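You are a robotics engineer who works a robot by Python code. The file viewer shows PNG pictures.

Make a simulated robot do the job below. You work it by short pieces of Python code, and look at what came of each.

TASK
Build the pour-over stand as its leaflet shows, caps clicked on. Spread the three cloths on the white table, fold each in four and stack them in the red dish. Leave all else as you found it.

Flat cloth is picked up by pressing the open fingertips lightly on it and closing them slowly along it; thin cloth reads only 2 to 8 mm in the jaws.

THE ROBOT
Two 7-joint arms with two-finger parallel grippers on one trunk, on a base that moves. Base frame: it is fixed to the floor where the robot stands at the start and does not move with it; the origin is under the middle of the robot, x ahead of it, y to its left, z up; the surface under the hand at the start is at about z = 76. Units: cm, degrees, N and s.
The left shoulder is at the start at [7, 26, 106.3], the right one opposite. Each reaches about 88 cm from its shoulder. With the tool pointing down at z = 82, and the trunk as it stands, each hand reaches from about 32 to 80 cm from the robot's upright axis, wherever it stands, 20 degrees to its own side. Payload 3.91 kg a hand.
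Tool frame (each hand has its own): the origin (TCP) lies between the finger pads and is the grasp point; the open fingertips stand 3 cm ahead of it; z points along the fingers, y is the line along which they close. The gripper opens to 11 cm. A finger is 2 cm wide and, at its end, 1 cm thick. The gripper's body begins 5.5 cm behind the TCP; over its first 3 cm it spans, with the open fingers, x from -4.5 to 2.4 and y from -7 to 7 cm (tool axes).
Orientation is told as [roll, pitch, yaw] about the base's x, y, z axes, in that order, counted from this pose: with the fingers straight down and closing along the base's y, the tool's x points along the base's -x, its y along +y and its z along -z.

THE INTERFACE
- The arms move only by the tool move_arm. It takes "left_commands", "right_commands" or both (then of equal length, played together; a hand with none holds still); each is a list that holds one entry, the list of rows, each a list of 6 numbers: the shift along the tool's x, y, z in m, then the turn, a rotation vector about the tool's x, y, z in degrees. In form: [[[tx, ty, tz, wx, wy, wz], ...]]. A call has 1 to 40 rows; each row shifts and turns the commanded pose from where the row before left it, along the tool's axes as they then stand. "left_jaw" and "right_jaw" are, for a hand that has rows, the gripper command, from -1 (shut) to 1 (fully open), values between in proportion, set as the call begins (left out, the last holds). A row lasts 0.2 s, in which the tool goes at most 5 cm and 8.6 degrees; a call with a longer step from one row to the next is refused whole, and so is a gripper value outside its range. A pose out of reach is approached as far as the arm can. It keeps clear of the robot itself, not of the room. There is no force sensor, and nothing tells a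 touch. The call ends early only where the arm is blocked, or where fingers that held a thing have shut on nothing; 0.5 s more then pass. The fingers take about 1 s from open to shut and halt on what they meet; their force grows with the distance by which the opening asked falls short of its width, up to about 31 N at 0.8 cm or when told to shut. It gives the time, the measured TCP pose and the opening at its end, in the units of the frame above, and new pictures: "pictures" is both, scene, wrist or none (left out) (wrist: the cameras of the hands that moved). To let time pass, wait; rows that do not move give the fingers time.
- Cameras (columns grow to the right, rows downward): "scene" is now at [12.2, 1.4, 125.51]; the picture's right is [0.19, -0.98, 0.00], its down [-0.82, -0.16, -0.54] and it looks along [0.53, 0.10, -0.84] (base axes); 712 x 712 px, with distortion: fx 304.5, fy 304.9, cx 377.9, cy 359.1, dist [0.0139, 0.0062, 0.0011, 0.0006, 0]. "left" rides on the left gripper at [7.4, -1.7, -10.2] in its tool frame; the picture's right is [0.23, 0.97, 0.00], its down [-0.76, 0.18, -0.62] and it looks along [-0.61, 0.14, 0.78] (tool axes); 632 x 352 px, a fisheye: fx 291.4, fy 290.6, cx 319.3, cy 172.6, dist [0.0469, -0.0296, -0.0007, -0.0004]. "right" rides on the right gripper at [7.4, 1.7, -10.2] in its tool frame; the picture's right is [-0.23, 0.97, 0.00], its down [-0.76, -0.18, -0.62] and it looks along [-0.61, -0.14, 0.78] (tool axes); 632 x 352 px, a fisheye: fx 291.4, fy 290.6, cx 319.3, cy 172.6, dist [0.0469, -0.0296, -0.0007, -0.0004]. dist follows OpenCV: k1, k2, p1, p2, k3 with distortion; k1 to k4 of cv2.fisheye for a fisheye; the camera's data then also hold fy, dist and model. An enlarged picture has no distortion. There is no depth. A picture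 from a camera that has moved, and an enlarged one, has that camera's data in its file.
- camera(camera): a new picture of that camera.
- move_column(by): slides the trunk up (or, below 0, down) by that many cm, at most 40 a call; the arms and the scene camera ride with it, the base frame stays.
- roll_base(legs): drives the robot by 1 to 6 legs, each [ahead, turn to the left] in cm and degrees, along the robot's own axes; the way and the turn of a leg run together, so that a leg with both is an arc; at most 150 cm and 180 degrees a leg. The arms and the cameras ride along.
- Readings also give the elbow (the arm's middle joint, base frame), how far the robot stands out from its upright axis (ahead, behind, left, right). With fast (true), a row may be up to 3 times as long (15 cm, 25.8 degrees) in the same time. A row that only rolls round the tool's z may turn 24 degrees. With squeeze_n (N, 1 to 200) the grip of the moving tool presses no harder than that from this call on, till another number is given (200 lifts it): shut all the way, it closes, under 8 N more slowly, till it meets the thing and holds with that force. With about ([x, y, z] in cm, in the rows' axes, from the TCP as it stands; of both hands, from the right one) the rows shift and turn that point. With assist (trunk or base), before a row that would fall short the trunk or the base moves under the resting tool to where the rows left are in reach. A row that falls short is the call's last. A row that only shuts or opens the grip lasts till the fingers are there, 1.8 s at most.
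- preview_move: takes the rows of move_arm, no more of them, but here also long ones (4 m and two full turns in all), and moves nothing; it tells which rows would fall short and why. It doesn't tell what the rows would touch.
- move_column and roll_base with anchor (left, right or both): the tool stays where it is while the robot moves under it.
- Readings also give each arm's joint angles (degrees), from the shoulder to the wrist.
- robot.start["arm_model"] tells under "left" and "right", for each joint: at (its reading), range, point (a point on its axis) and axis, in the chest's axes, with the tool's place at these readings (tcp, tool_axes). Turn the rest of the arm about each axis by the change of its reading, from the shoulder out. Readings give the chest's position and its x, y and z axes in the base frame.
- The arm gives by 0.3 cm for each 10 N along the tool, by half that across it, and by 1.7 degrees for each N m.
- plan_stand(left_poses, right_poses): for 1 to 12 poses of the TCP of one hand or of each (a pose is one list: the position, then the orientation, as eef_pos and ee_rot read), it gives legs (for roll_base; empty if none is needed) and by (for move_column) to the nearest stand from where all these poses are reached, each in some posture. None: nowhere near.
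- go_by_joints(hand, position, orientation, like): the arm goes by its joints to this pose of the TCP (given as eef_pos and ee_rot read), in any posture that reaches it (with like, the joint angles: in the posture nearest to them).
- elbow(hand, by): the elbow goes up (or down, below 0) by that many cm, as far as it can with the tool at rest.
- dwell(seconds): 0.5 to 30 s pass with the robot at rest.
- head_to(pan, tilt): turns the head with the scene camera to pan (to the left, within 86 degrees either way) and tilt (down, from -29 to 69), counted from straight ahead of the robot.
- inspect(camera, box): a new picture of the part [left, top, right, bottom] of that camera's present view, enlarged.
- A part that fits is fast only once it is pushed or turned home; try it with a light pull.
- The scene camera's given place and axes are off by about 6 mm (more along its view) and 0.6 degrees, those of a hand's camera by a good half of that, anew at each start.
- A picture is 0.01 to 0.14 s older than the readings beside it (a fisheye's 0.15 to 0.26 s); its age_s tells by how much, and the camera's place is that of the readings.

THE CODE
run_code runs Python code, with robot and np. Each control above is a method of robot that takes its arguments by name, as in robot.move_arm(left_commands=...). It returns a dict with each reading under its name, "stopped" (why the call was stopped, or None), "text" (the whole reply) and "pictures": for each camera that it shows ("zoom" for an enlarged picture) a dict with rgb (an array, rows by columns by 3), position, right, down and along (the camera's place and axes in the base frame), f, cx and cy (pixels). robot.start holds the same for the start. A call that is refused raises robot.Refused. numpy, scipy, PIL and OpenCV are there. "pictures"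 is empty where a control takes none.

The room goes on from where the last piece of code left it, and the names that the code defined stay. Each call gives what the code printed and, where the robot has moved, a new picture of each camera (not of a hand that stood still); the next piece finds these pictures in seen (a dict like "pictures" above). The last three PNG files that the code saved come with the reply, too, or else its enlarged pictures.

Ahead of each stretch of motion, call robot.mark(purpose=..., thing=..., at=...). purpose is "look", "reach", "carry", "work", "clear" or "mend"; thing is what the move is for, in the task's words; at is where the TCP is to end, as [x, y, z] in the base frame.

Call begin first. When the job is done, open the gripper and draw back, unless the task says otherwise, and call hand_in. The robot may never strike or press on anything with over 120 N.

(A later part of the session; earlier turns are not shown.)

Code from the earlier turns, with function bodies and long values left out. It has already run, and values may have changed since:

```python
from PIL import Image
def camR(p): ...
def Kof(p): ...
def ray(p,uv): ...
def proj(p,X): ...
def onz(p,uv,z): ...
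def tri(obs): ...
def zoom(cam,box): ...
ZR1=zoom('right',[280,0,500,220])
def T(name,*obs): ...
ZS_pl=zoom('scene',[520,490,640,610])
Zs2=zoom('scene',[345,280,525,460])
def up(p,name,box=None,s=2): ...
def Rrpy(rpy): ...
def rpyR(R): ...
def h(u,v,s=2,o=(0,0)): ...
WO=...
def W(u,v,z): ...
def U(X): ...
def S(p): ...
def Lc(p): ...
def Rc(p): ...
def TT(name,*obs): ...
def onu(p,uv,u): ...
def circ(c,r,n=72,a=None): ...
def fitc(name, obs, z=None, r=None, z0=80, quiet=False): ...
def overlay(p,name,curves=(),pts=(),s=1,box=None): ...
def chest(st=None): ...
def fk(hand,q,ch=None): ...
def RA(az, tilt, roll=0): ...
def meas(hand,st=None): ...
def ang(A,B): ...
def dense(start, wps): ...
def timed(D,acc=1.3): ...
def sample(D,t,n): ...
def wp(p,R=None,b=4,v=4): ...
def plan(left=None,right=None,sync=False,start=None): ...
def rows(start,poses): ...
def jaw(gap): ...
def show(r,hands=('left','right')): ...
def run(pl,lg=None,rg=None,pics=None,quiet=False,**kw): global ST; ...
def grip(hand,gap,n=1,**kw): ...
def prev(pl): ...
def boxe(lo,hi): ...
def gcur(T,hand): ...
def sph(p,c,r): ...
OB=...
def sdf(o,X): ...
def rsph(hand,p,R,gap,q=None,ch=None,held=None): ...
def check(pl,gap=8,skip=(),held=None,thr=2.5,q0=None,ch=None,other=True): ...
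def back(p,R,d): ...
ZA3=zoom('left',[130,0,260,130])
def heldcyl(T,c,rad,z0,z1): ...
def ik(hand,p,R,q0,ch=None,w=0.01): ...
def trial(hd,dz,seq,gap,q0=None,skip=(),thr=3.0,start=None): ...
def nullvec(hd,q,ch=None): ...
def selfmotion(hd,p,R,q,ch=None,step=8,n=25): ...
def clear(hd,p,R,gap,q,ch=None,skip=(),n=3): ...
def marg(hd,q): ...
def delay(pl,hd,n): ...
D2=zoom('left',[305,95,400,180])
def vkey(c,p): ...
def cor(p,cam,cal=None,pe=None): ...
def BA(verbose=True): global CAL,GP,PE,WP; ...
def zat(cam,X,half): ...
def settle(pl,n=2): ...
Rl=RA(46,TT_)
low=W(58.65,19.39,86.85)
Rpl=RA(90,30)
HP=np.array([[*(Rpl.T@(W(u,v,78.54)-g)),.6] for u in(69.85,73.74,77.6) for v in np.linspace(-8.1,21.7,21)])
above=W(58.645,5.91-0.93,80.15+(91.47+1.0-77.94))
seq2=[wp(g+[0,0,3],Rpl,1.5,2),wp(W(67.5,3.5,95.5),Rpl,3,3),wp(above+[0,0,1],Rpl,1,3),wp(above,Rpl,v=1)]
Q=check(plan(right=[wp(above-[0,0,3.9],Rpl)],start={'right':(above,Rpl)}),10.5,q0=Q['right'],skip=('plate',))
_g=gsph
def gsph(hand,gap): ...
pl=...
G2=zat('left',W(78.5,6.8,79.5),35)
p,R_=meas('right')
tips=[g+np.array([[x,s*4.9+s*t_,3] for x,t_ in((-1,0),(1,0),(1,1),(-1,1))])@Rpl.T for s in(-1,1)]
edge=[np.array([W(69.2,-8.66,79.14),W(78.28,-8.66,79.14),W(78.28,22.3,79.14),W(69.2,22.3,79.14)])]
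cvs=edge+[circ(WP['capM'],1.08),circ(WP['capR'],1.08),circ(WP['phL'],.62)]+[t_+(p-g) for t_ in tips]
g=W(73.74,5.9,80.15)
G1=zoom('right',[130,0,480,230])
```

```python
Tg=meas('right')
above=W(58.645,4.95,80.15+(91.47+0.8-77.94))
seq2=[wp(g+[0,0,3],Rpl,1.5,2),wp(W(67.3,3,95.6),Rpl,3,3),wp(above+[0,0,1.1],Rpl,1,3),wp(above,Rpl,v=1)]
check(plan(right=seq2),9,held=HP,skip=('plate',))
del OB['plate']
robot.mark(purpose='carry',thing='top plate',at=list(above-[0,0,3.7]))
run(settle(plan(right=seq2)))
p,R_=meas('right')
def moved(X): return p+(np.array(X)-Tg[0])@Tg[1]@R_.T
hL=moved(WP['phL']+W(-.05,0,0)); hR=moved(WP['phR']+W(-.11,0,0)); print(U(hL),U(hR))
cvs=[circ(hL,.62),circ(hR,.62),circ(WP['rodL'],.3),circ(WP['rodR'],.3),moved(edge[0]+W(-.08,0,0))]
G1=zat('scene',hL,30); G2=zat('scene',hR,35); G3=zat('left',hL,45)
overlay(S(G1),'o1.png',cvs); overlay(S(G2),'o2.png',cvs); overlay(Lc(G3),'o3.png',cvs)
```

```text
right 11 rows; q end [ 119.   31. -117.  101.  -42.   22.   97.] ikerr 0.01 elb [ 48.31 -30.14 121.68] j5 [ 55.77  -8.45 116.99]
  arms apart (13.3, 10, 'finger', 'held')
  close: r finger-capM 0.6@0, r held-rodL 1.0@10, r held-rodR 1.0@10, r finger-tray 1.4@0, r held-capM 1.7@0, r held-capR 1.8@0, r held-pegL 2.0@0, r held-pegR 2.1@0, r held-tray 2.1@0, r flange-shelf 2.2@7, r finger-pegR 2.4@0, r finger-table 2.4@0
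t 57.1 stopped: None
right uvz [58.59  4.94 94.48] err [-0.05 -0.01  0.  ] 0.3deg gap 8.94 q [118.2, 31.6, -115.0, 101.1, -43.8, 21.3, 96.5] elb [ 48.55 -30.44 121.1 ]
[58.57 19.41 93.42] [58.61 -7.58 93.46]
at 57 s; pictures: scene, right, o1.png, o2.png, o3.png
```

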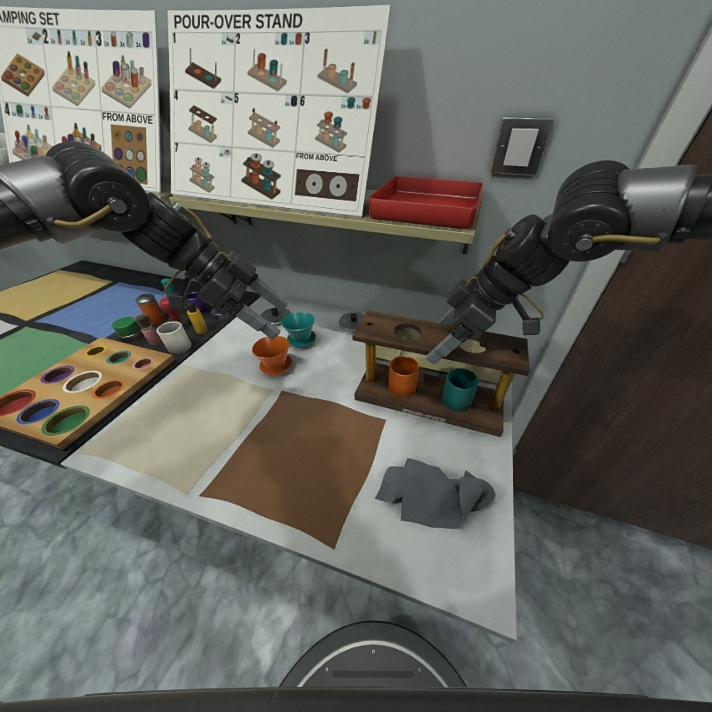

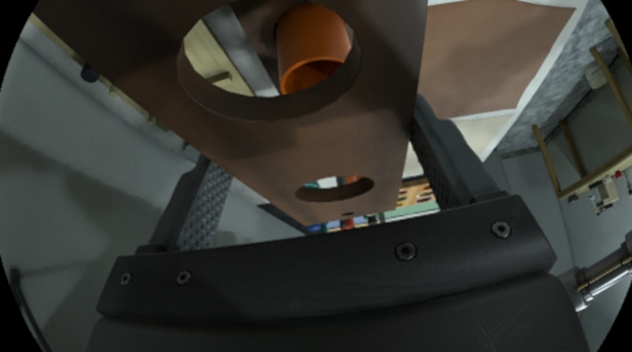

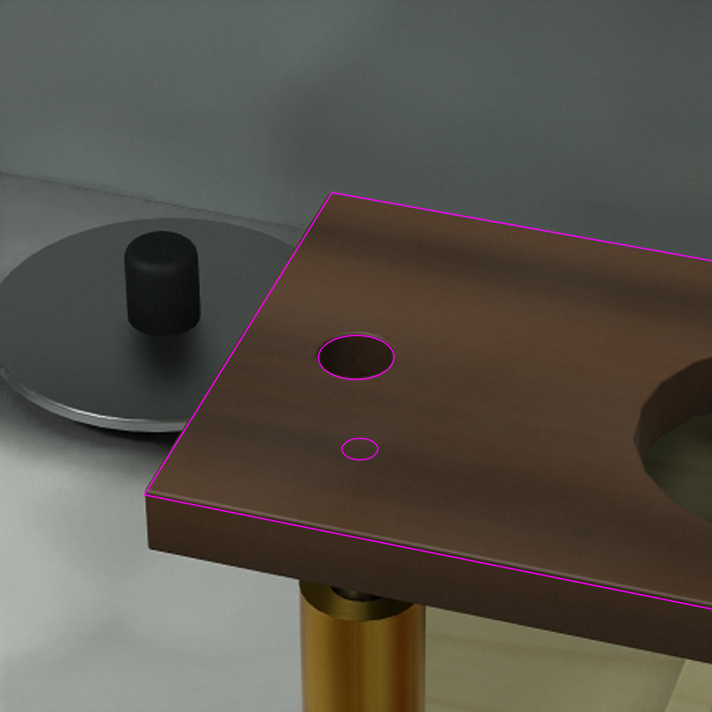

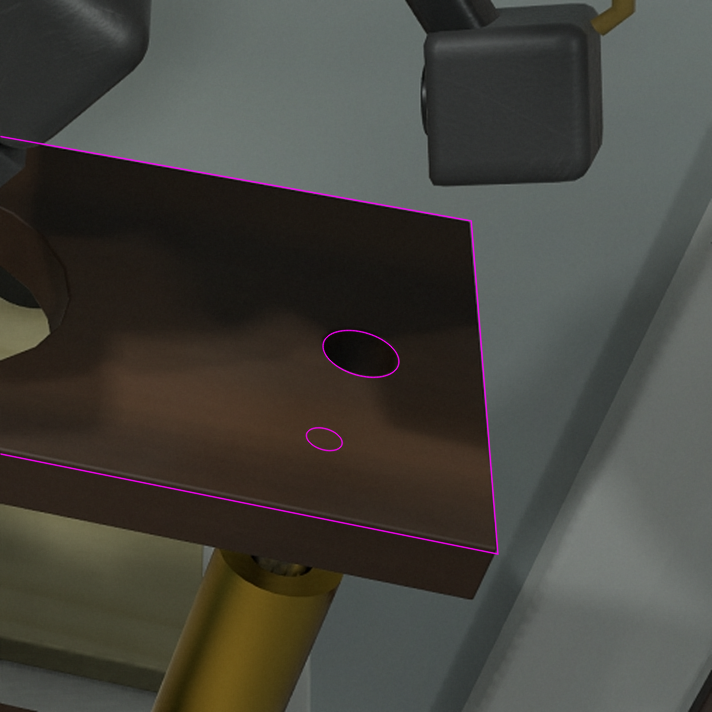

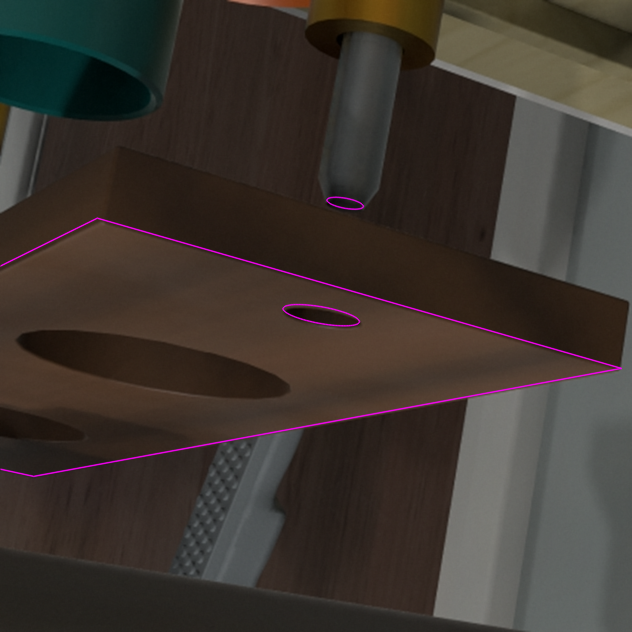

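```python
a2=above+W(.04,0,0); low=a2-[0,0,3.68]
run(settle(plan(right=[wp(a2-[0,0,.5],Rpl,.2,.7),wp(low,Rpl,v=.9)]),1))
cvs=[circ(WP['rodL'],.3),circ(WP['rodR'],.3),circ([*WP['rodL'][:2],89.8],.62),circ([*WP['rodR'][:2],89.8],.62)]
G2=zat('scene',WP['rodR'],35); G3=zat('left',WP['rodL'],45)
overlay(S(G2),'o2.png',cvs); overlay(Lc(G3),'o3.png',cvs)
```

```text
t 58.6 stopped: None
right uvz [58.6   4.96 90.88] err [-0.09  0.01  0.08] 0.3deg gap 8.94 q [114.8, 31.6, -116.7, 101.8, -41.2, 17.6, 95.4] elb [ 49.41 -30.17 119.2 ]
at 59 s; pictures: scene, right, o2.png, o3.png
```

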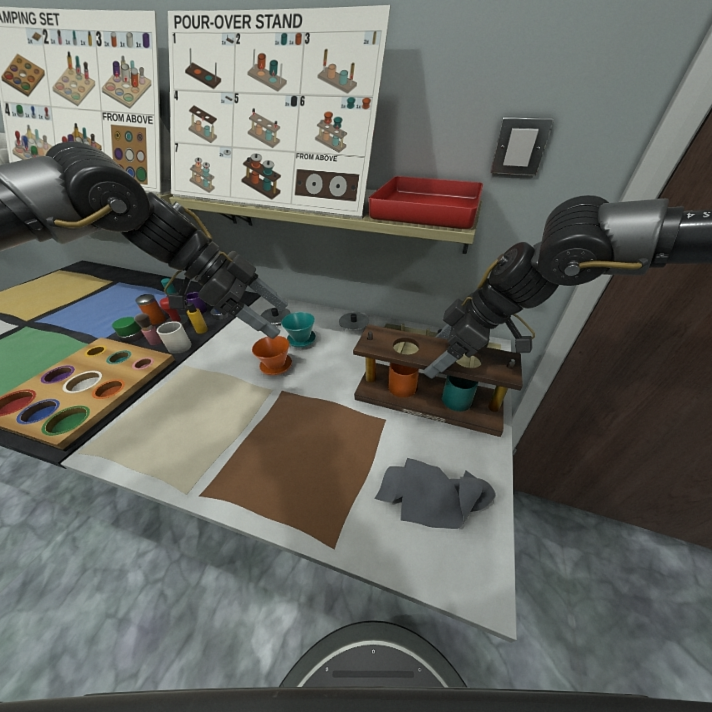

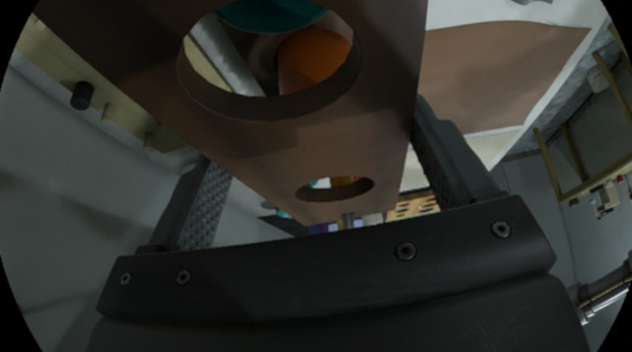

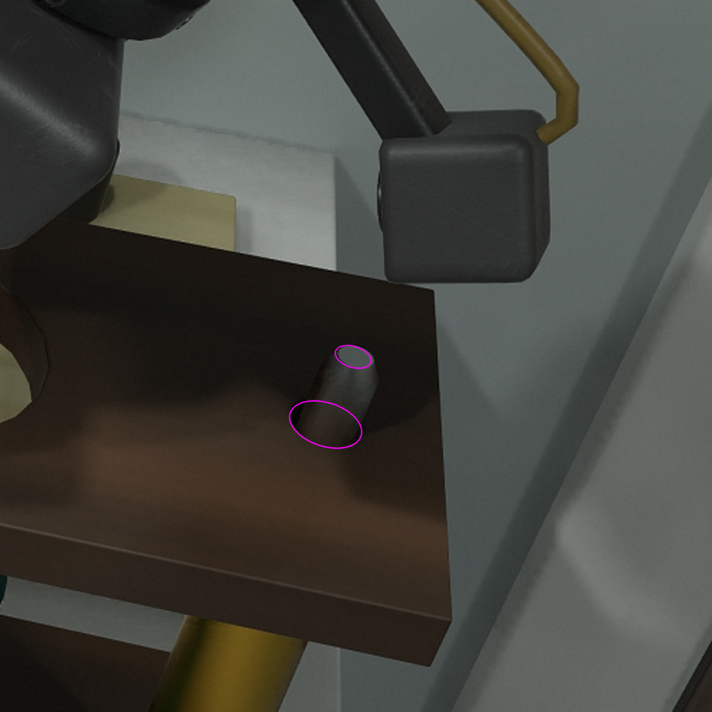

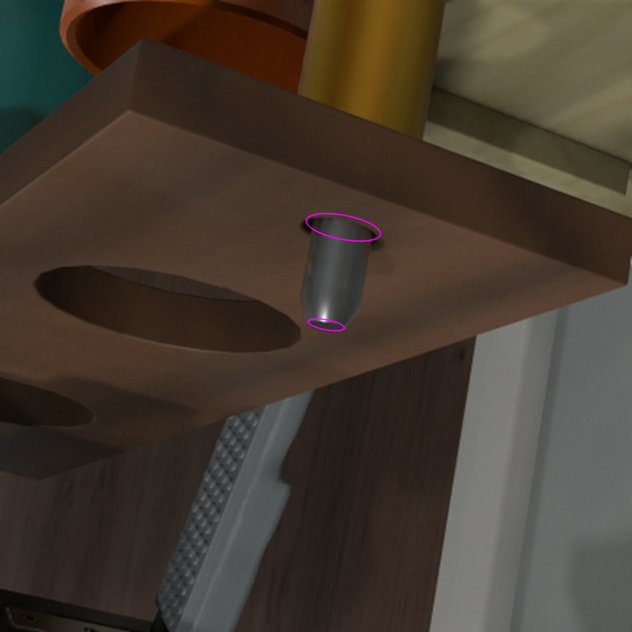

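```python
OB['top']=('box',(54.1,-9.6,88.6),(63.2,21.4,89.85))
robot.mark(purpose='clear',thing='top plate',at=list(back(low,Rpl,5)))
grip('right',10.6)
capM_=tri([(Lc(G2x),uv) for G2x,uv in []]+[(cor(p_,c_),uv) for c_,p_,uv in WO['capM']])[0]
Zc=zoom('scene',[420,310,510,400])
Rc_=RA(62,30); cM=W(80.78,6.56,78.42); g=back(cM,Rc_,2.3)
plA=plan(right=[wp(back(low,Rpl,4.5),Rpl,v=2.5)])
seq=[wp(back(low,Rpl,5),Rpl,3,3),wp(W(70,0.5,94),RA(78,30),5),wp(back(g,Rc_,8),Rc_,3),wp(back(g,Rc_,3),Rc_,v=3)]
pl=plan(right=seq)
Q=check(pl,10.6); print(prev(pl))
Q=check(plan(right=[wp(g,Rc_,0),wp(g+[0,0,3],Rc_)],start={'right':pl['right'][-1]}),4.2,q0=Q['right'])
overlay(S(Zc),'o1.png',[circ(WP['capM'],1.08),circ(WP['capR'],1.08),circ(WP['rodR'],.3)])
```

```text
t 59.5 stopped: None
right uvz [58.63  4.96 90.79] err [-0.06  0.01 -0.01] 0.3deg gap 10.65 q [114.7, 31.6, -116.7, 101.8, -41.1, 17.6, 95.4] elb [ 49.41 -30.17 119.1 ]
right 11 rows; q end [  99.   16. -123.   50.  -38.   27.   96.] ikerr 0.00 elb [ 52.   -19.58 110.5 ] j5 [ 70.21  -5.84 105.27]
  arms apart (27.2, 0, 'finger', 'finger')
  close: r finger-top 0.7@0, r finger-wall 1.1@10
every row is in reach
right 4 rows; q end [  98.   13. -124.   44.  -38.   30.   96.] ikerr 0.01 elb [ 51.79 -17.39 110.1 ] j5 [ 70.61  -4.27 105.48]
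  arms apart (34.9, 3, 'finger', 'body')
  close: r finger-tray 0.8@1, r finger-capM 0.9@1, r wrist-bracket 1.7@3, r finger-table 1.8@1, r finger-pegR 1.9@1
at 60 s; pictures: scene, right, o1.png
```

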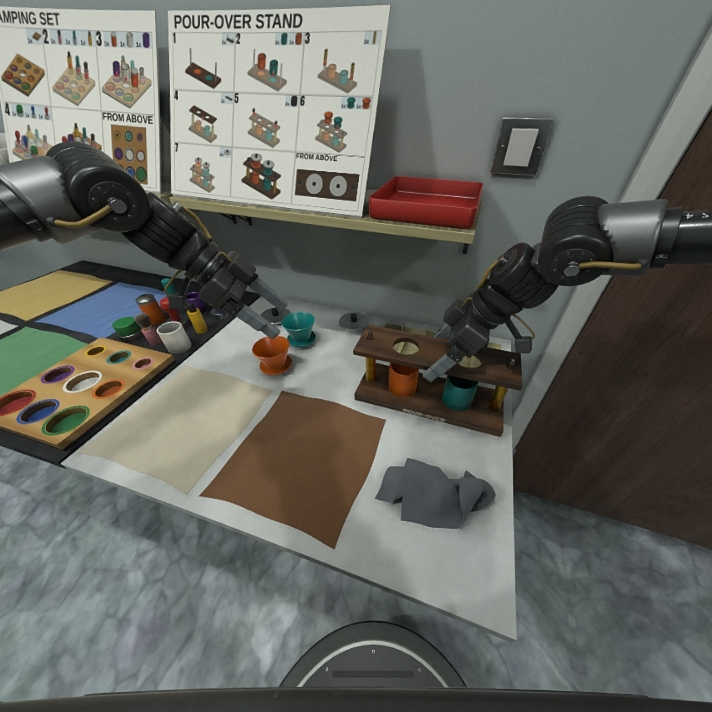

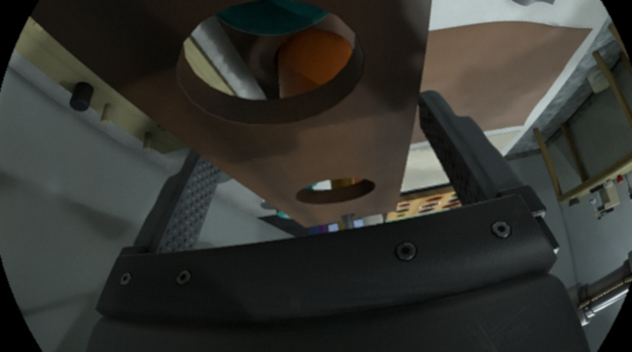

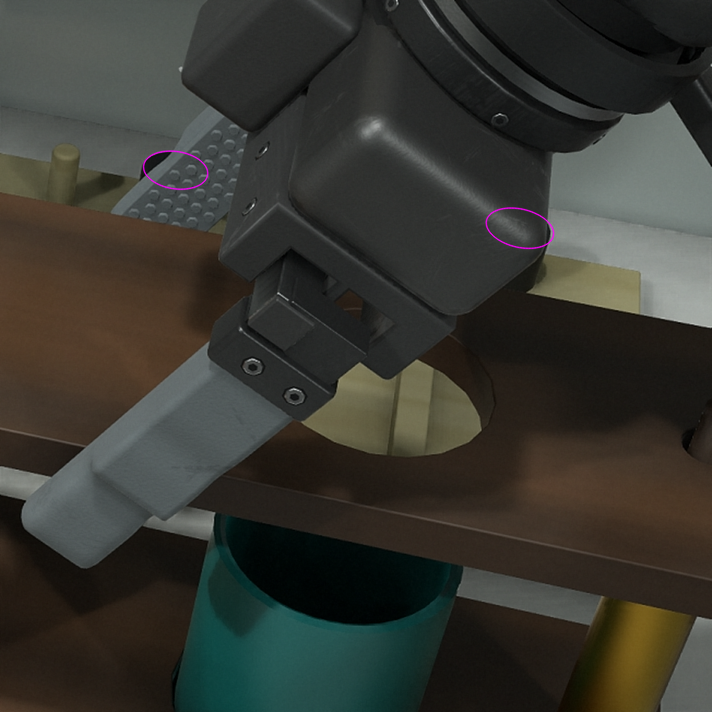

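```python
run(plan(right=[wp(back(low,Rpl,5),Rpl,v=3)]),quiet=True)
robot.mark(purpose='reach',thing='first cap',at=list(g))
run(settle(plan(right=seq[1:])),rg=4.2)
G1=zat('right',WP['capM'],60); G2=zat('left',WP['capM'],30); G3=zoom('right',[60,0,220,110])
cvs=[circ(WP['capM'],1.08),circ(WP['capR'],1.08),circ([*WP['capM'][:2],76.75],1.08),circ([*WP['capR'][:2],76.75],1.08)]
overlay(Rc(G1),'o1.png',cvs); overlay(Lc(G2),'o2.png',cvs); overlay(Rc(G3),'o3.png',cvs)
```

```text
t 63.3 stopped: None
right uvz [79.49  4.19 82.99] err [-0.05 -0.03 -0.02] 0.3deg gap 4.17 q [99.0, 16.6, -121.9, 49.9, -39.1, 26.3, 94.8] elb [ 52.02 -19.72 110.4 ]
at 63 s; pictures: scene, right, o1.png, o2.png, o3.png
```

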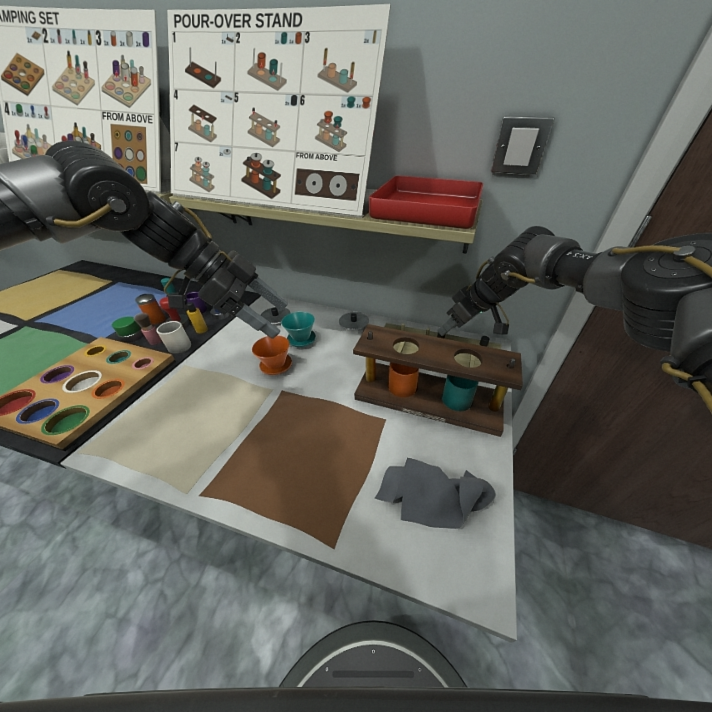

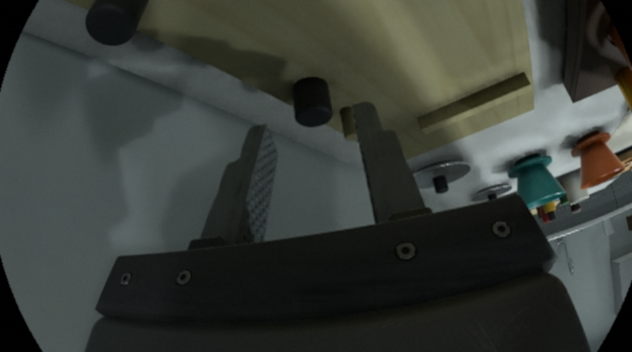

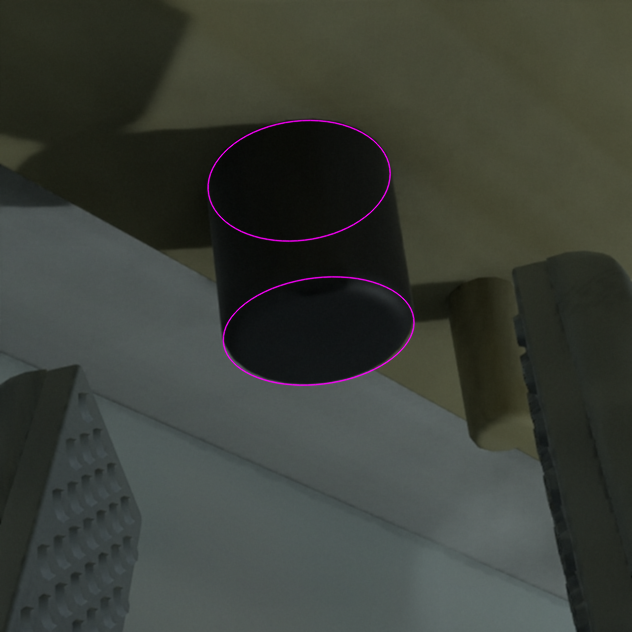

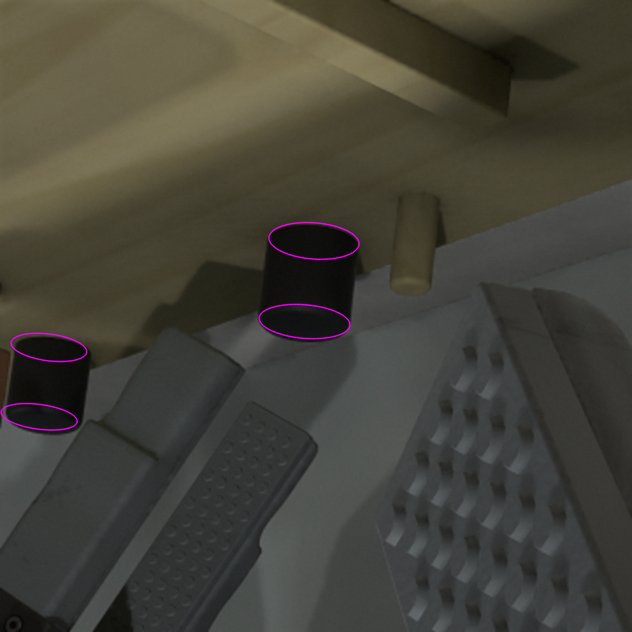

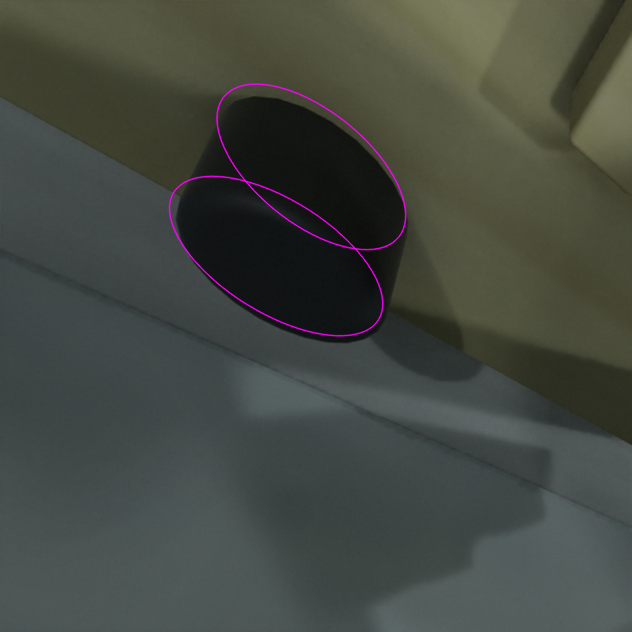

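```python
capR=fitc('cap R',[(Rc(G3),[(220,118),(262,96),(340,127),(405,213)])],z=76.75,r=1.08)
cM=W(80.82,6.57,78.42); g=back(cM,Rc_,2.3)
run(plan(right=[wp(g,Rc_,v=1.5)]))
grip('right',0)
Tg=meas('right'); cb_t=Tg[1].T@(W(80.81,6.56,76.75)-Tg[0]); print(cb_t); cb_t[1]=0
Rl=RA(55,30)
def at(X,R_,off): return np.array(X)-R_@off
above=at(W(58.66,19.39,92.1),Rl,cb_t)
H=heldcyl(Tg,W(80.81,6.56,0),1.08,76.75,78.9)
seq=[wp(g+[0,0,2.6],Rc_,.8,2),wp(W(72,1,87),RA(66,30),4),wp(W(64,1,97.5),RA(66,30),4),wp(above+[0,0,1.8],Rl,1.5,3.5),wp(above,Rl,v=1.2)]
pl=settle(plan(right=seq)); check(pl,2.1,held=H,skip=('capM',)); print(prev(pl))
```

```text
cap R xyz [ 76.2  -28.7   76.75] uv [81.29 -4.74] dia 2.16 rms 0.005
t 64.3 stopped: None
right uvz [80.19  5.56 80.44] err [-0.09  0.    0.03] 0.3deg gap 4.17 q [95.3, 12.8, -122.8, 42.5, -37.7, 28.5, 93.8] elb [ 51.94 -17.13 108.  ]
t 65.2 stopped: None
right uvz [80.24  5.56 80.48] err [-0.04  0.01  0.07] 0.3deg gap 2.1 q [95.3, 12.6, -122.8, 42.3, -37.7, 28.6, 93.8] elb [ 51.91 -17.03 108.  ]
[ 0.86 -0.03  3.81]
right 17 rows; q end [ 116.    9. -107.   92.  -55.    4.  139.] ikerr 0.01 elb [ 48.13 -15.69 122.22] j5 [ 49.86   7.4  118.8 ]
  arms apart (14.7, 14, 'finger', 'body')
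  close: r held-rodL 0.8@14, r held-tray 0.8@0, r body-shelf 1.5@9, r finger-tray 1.6@0, r finger-pegR 1.8@0, r back-shelf 1.8@8, r held-table 1.8@0, r finger-rodL 1.9@14, r cam-top 2.0@4, r wrist-bracket 2.1@1, r held-pegR 2.2@0, r held-top 2.2@14, r finger-top 2.4@6
every row is in reach
at 65 s; pictures: scene, right
```

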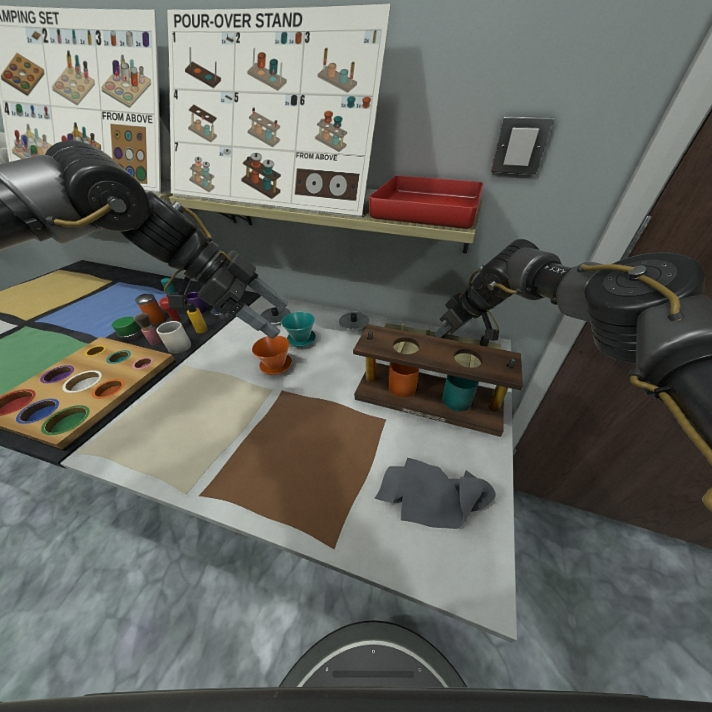

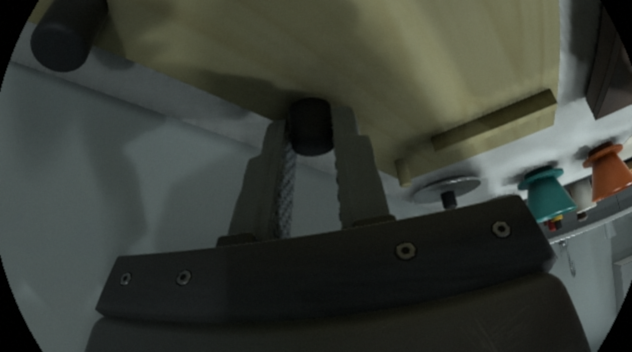

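```python
seq=[wp(g+[0,0,2.6],Rc_,.8,2),wp(W(73,0,88),RA(66,30),4),wp(W(63,0.5,97.3),RA(66,30),4),wp(W(57,10,97.3),Rl,4),wp(above+[0,0,1.5],Rl,1.2,3.5),wp(above,Rl,v=1.2)]
pl=settle(plan(right=seq)); check(pl,2.1,held=H,skip=('capM',))
del OB['capM']
robot.mark(purpose='carry',thing='first cap',at=list(above-[0,0,2.2]))
run(pl)
def caplook(rod,n1='o1.png',n2='o2.png',lh=30):
    p,R_=meas('right'); cb=p+R_@cb_t
    print('cap bottom by readings',U(cb))
    cvs=[circ(cb,1.08),circ(cb+[0,0,2.1],1.08),circ(WP[rod],.3),circ([*WP[rod][:2],89.85],.62)]
    a=zat('right',WP[rod],45); b=zat('left',WP[rod],lh)
    overlay(Rc(a),n1,cvs); overlay(Lc(b),n2,cvs); return a,b
a,b=caplook('rodL')
```

```text
right 17 rows; q end [ 117.    9. -108.   92.  -55.    4.  139.] ikerr 0.01 elb [ 48.04 -15.66 122.41] j5 [ 49.84   7.39 118.78]
  arms apart (14.7, 14, 'finger', 'body')
  close: r held-rodL 0.8@14, r held-tray 0.8@0, r finger-tray 1.7@0, r finger-pegR 1.8@0, r held-table 1.8@0, r finger-rodL 1.9@14, r wrist-bracket 2.1@1, r held-pegR 2.2@0, r held-top 2.2@14, r finger-top 2.4@6
t 68.9 stopped: None
right uvz [57.92 18.49 95.89] err [-0.07  0.05  0.06] 0.2deg gap 2.1 q [118.2, 8.8, -110.0, 91.8, -52.9, 5.2, 140.3] elb [ 47.64 -15.43 123.1 ]
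cap bottom by readings [58.58 19.43 92.16]
at 69 s; pictures: scene, right, o1.png, o2.png
```

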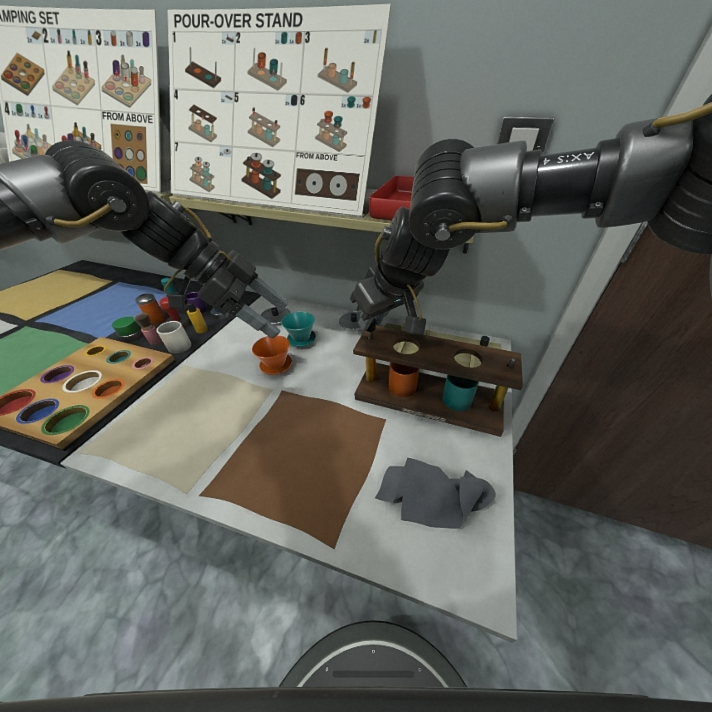

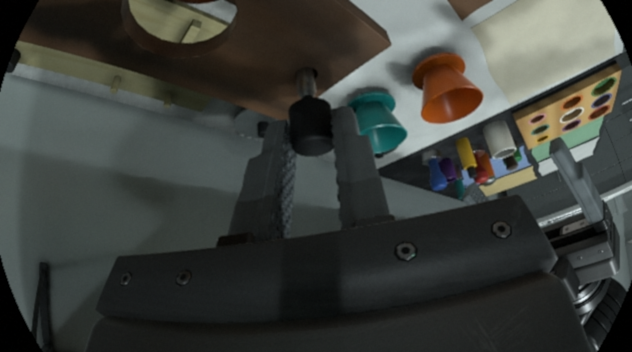

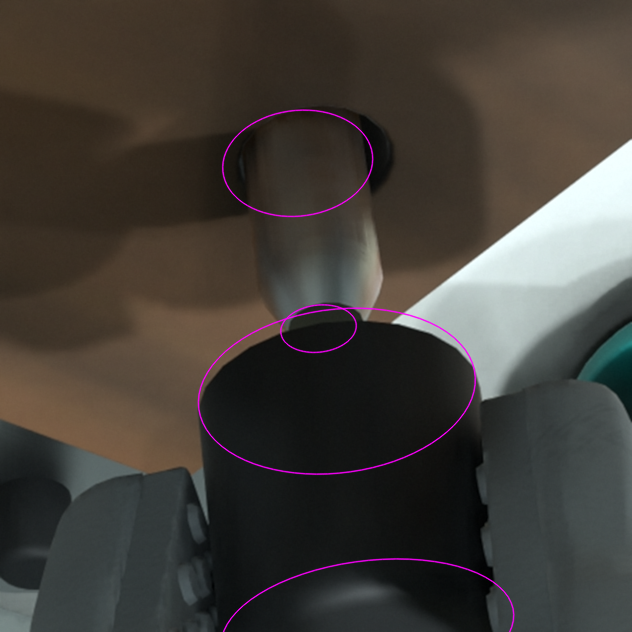

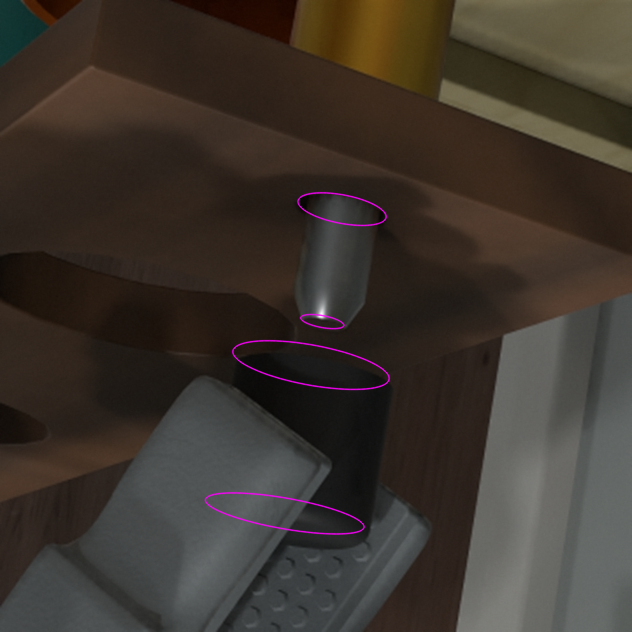

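```python
cb_t=cb_t+Rl.T@np.array([0,0,.13])
robot.mark(purpose='work',thing='first cap',at=list(above-[0,0,2.4]))
fw=W(np.cos(np.radians(55)),np.sin(np.radians(55)),0)
run(plan(right=[wp(above-[0,0,2.45],Rl,v=.7)]))
p,R_=meas('right'); print('cap bottom',U(p+R_@cb_t))
```

```text
t 70.2 stopped: None
right uvz [57.95 18.44 93.66] err [-0.04  0.    0.28] 0.1deg gap 2.1 q [115.8, 9.0, -110.5, 92.7, -52.0, 2.2, 140.1] elb [ 48.25 -15.35 121.7 ]
cap bottom [58.62 19.39 90.06]
at 70 s; pictures: scene, right
```

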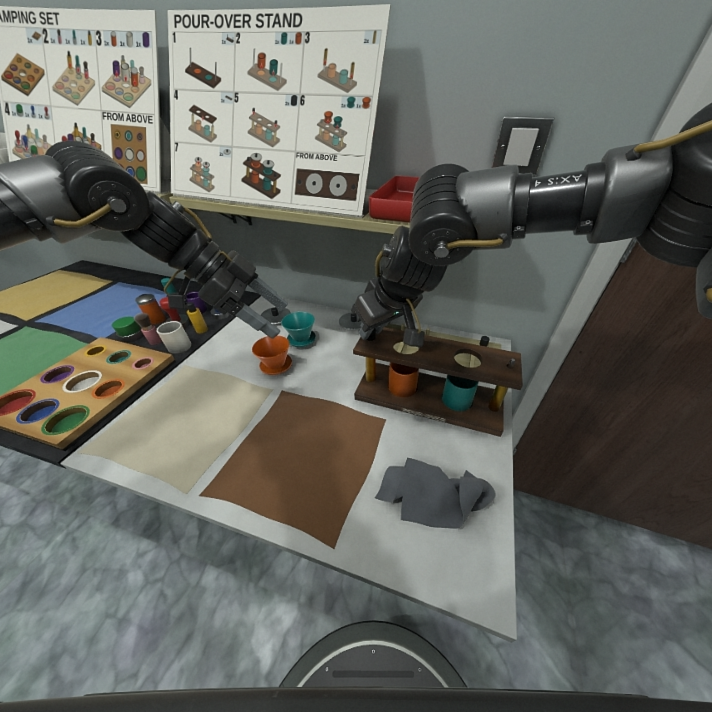

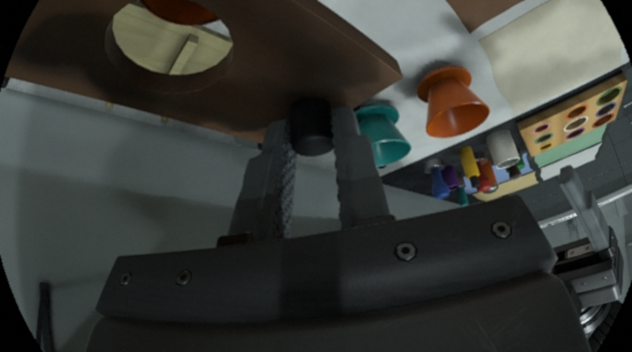

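```python
run(settle(plan(right=[wp(above-[0,0,3.25]+fw*.12,Rl,v=.4)]),2))
a,b=caplook('rodL')
```

```text
t 71.3 stopped: None
right uvz [57.97 18.42 93.53] err [-0.09 -0.11  0.95] 0.6deg gap 2.07 q [115.4, 9.0, -110.4, 92.7, -51.8, 1.3, 140.0] elb [ 48.37 -15.41 121.4 ]
cap bottom by readings [58.67 19.4  89.95]
at 71 s; pictures: scene, o1.png, o2.png
```

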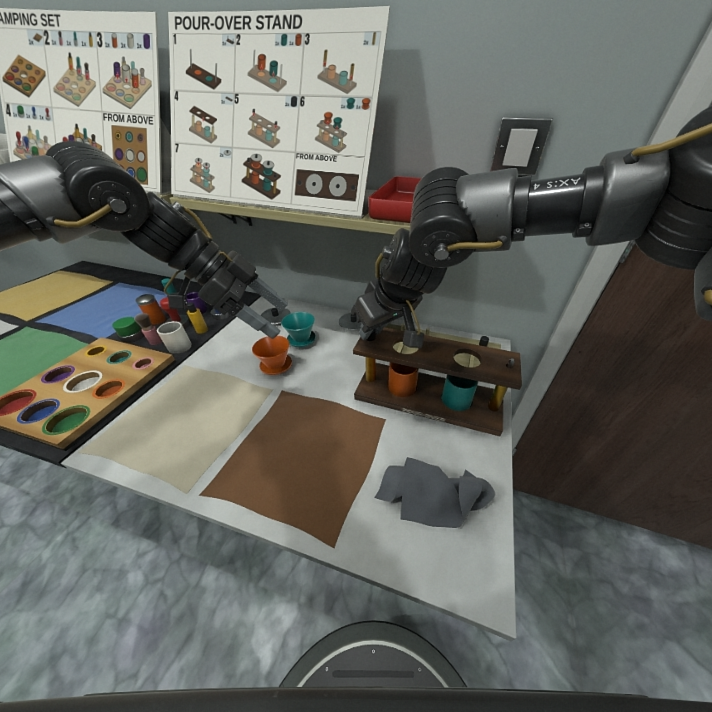

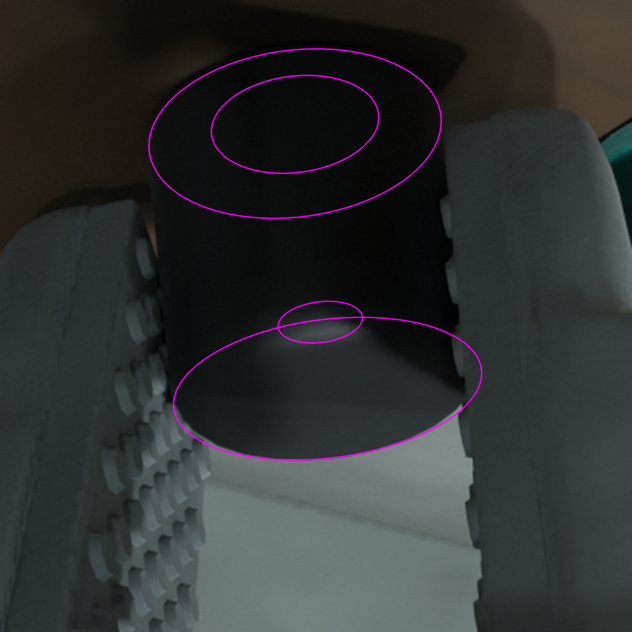

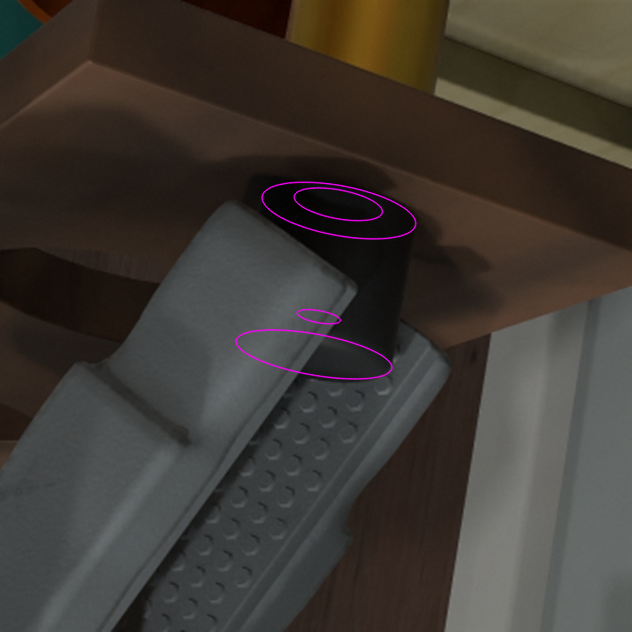

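```python
tz=above.copy(); tz[2]=93.8
run(settle(plan(right=[wp(tz,Rl,v=.5)]),2))
a,b=caplook('rodL')
def bright(p,name,gam=.55):
    Image.fromarray((255*(p['rgb']/255.)**gam).astype(np.uint8)).save(name)
bright(b,'o3.png')
```

```text
t 72.4 stopped: None
right uvz [58.01 18.45 93.55] err [ 0.01  0.02 -0.25] 0.1deg gap 2.07 q [115.6, 9.0, -110.1, 92.7, -52.5, 2.0, 140.0] elb [ 48.34 -15.32 121.6 ]
cap bottom by readings [58.68 19.4  89.95]
at 72 s; pictures: scene, o1.png, o2.png, o3.png
```

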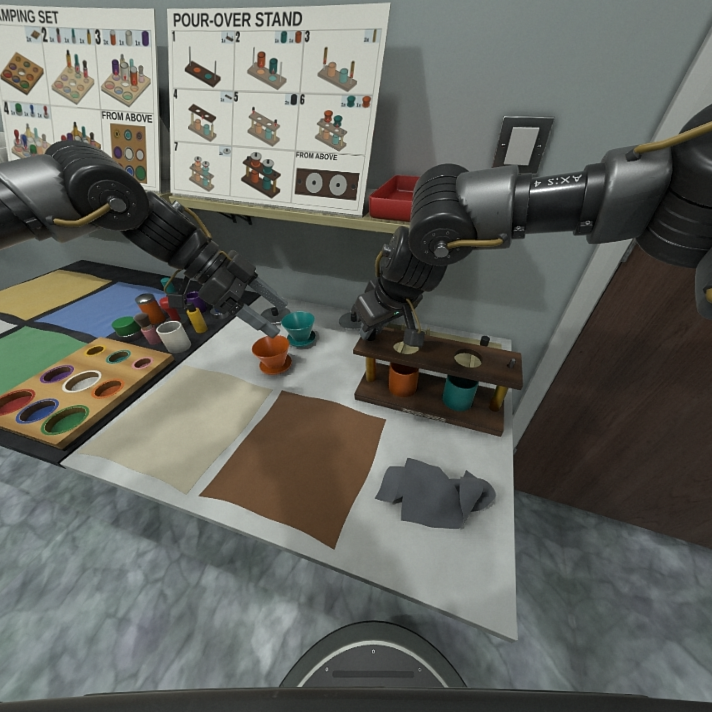

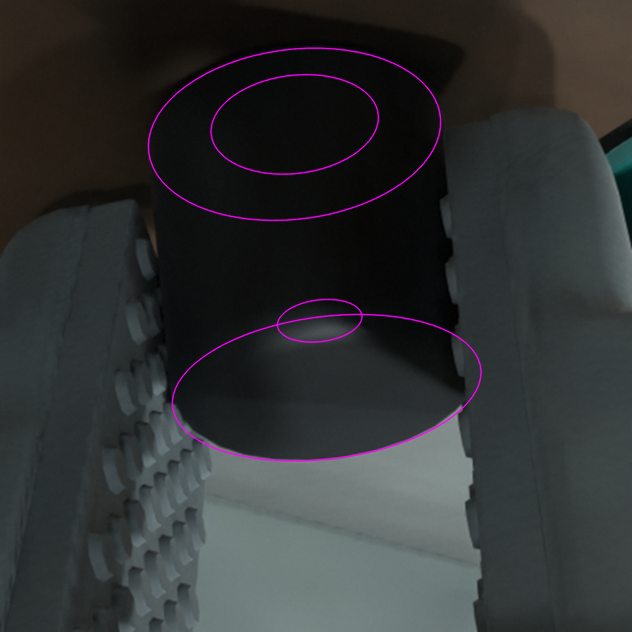

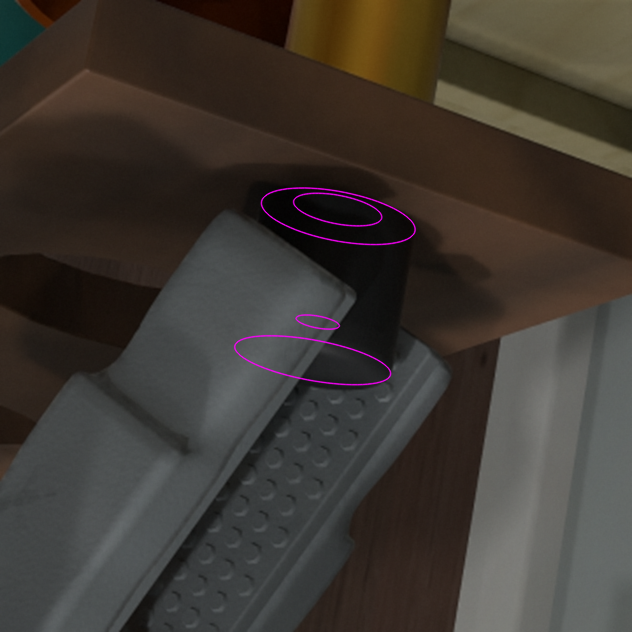

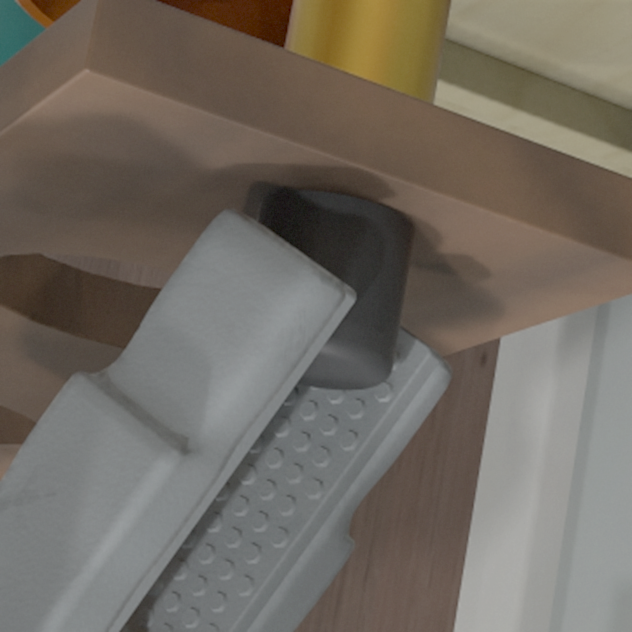

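```python
OB['capLL']=('cyl',(58.65,19.39),1.1,89.8,92.1)
robot.mark(purpose='clear',thing='first cap',at=list(tz+[0,0,3]))
grip('right',4.2)
Rc2=RA(45,30); cR=W(81.29,-4.73,78.48); g=back(cR,Rc2,2.3)
pl=plan(right=[wp(tz+[0,0,3.3],Rl,1.5,3),wp(W(58,6,97.5),Rl,4),wp(W(69,-5,96),Rc2,5),wp(back(g,Rc2,8),Rc2,3),wp(g,Rc2,v=2.5)])
Q=check(pl,4.2); print(prev(pl))
Rr=RA(55,30); above=at(W(58.66,-7.58,92.1),Rr,cb_t)
seq=[wp(g+[0,0,3],Rc2,1.5,2),wp(W(72,-8,92),Rc2,4),wp(W(62,-8.5,97.5),Rr,3),wp(above+[0,0,1.3],Rr,1.2,3.5),wp(above,Rr,v=1.2)]
H=heldcyl((g,Rc2),cR,1.08,76.9,79)
Q=check(plan(right=seq,start={'right':(g,Rc2)}),2.1,held=H,q0=Q['right'],skip=('capR',))
```

```text
t 73.3 stopped: None
right uvz [57.97 18.46 93.87] err [-0.02  0.03  0.07] 0.1deg gap 4.17 q [115.8, 9.0, -110.0, 92.5, -52.6, 2.4, 140.1] elb [ 48.25 -15.35 121.7 ]
right 16 rows; q end [  99.   29. -122.   63.  -38.   13.  106.] ikerr 0.00 elb [ 51.89 -27.73 110.1 ] j5 [ 69.6  -14.04 103.22]
  arms apart (13.9, 0, 'finger', 'finger')
  close: r finger-tray 0.7@15, r finger-capR 0.8@15, r finger-capLL 1.1@0, r finger-table 1.7@15, r finger-rodL 1.9@0, r finger-top 2.1@0
every row is in reach
right 11 rows; q end [ 126.   50. -115.  121.  -56.    4.  126.] ikerr 0.01 elb [ 43.75 -41.98 120.83] j5 [ 49.77 -19.46 118.68]
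  arms apart (39.8, 10, 'finger', 'finger')
  close: r held-rodR 0.8@10, r held-tray 1.0@0, r finger-tray 1.7@0, r finger-rodR 1.8@10, r held-table 2.0@0, r held-top 2.3@10
at 73 s; pictures: scene, right
```

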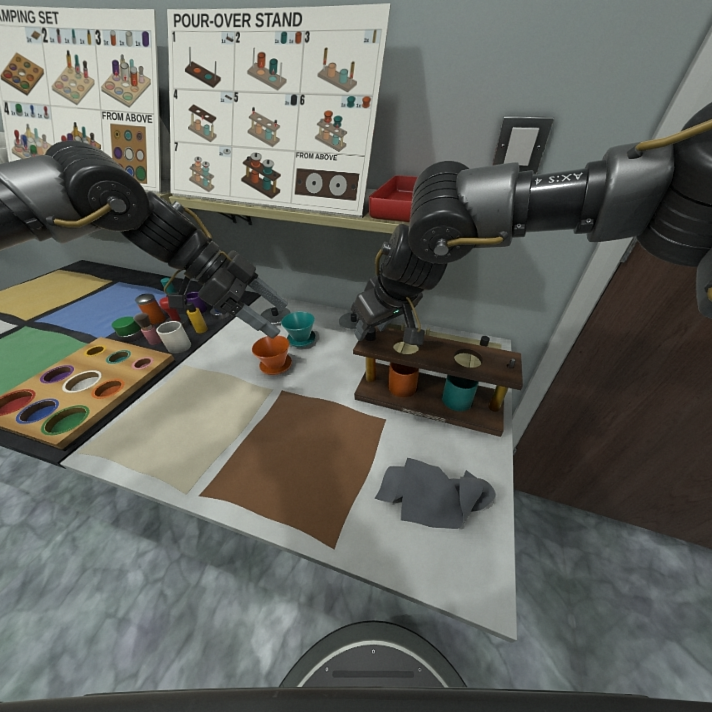

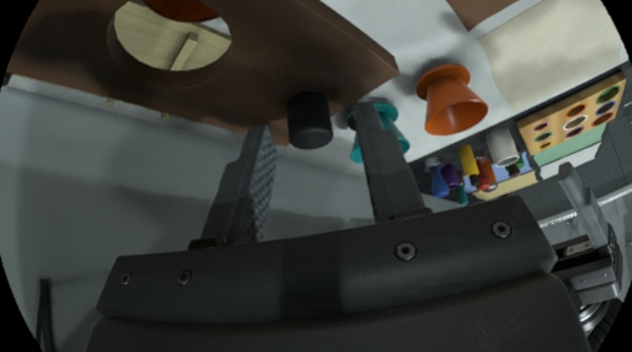

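```python
Hd=zoom('right',[370,30,510,170])
robot.mark(purpose='reach',thing='second cap',at=list(g))
run(pl)
grip('right',0)
Tg=meas('right'); cb_t=Tg[1].T@(W(81.28,-4.74,76.88)-Tg[0]); print(cb_t); cb_t[1]=0
above=at(W(58.66,-7.58,92.2),Rr,cb_t)
seq=[wp(g+[0,0,3],Rc2,1.5,2),wp(W(72,-8,92),Rc2,4),wp(W(62,-8.5,97.5),Rr,3),wp(above+[0,0,1.3],Rr,1.2,3.5),wp(above,Rr,v=1.2)]
del OB['capR']
robot.mark(purpose='carry',thing='second cap',at=list(above-[0,0,2.3]))
run(settle(plan(right=seq)))
a,b=caplook('rodR',lh=25)
c=zat('scene',WP['rodR'],30); p,R_=meas('right'); cb=p+R_@cb_t
overlay(S(c),'o3.png',[circ(cb,1.08),circ(cb+[0,0,2.1],1.08),circ(WP['rodR'],.3)])
```

```text
t 76.9 stopped: None
right uvz [80.41 -5.56 80.48] err [-0.07 -0.02  0.01] 0.1deg gap 4.17 q [99.6, 28.8, -123.0, 63.2, -37.2, 13.2, 107.1] elb [ 51.83 -27.85 110.4 ]
t 77.9 stopped: None
right uvz [80.42 -5.56 80.47] err [-0.06 -0.01 -0.  ] 0.1deg gap 2.1 q [99.5, 28.7, -123.0, 63.1, -37.2, 13.3, 107.0] elb [ 51.8  -27.75 110.3 ]
[ 0.78 -0.03  3.7 ]
t 80.8 stopped: None
right uvz [57.89 -8.56 95.89] err [-0.09 -0.02  0.1 ] 0.3deg gap 2.1 q [127.2, 49.4, -116.1, 121.2, -55.2, 5.0, 126.4] elb [ 43.51 -41.85 121.3 ]
cap bottom by readings [58.56 -7.61 92.29]
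at 81 s; pictures: scene, right, o1.png, o2.png, o3.png
```

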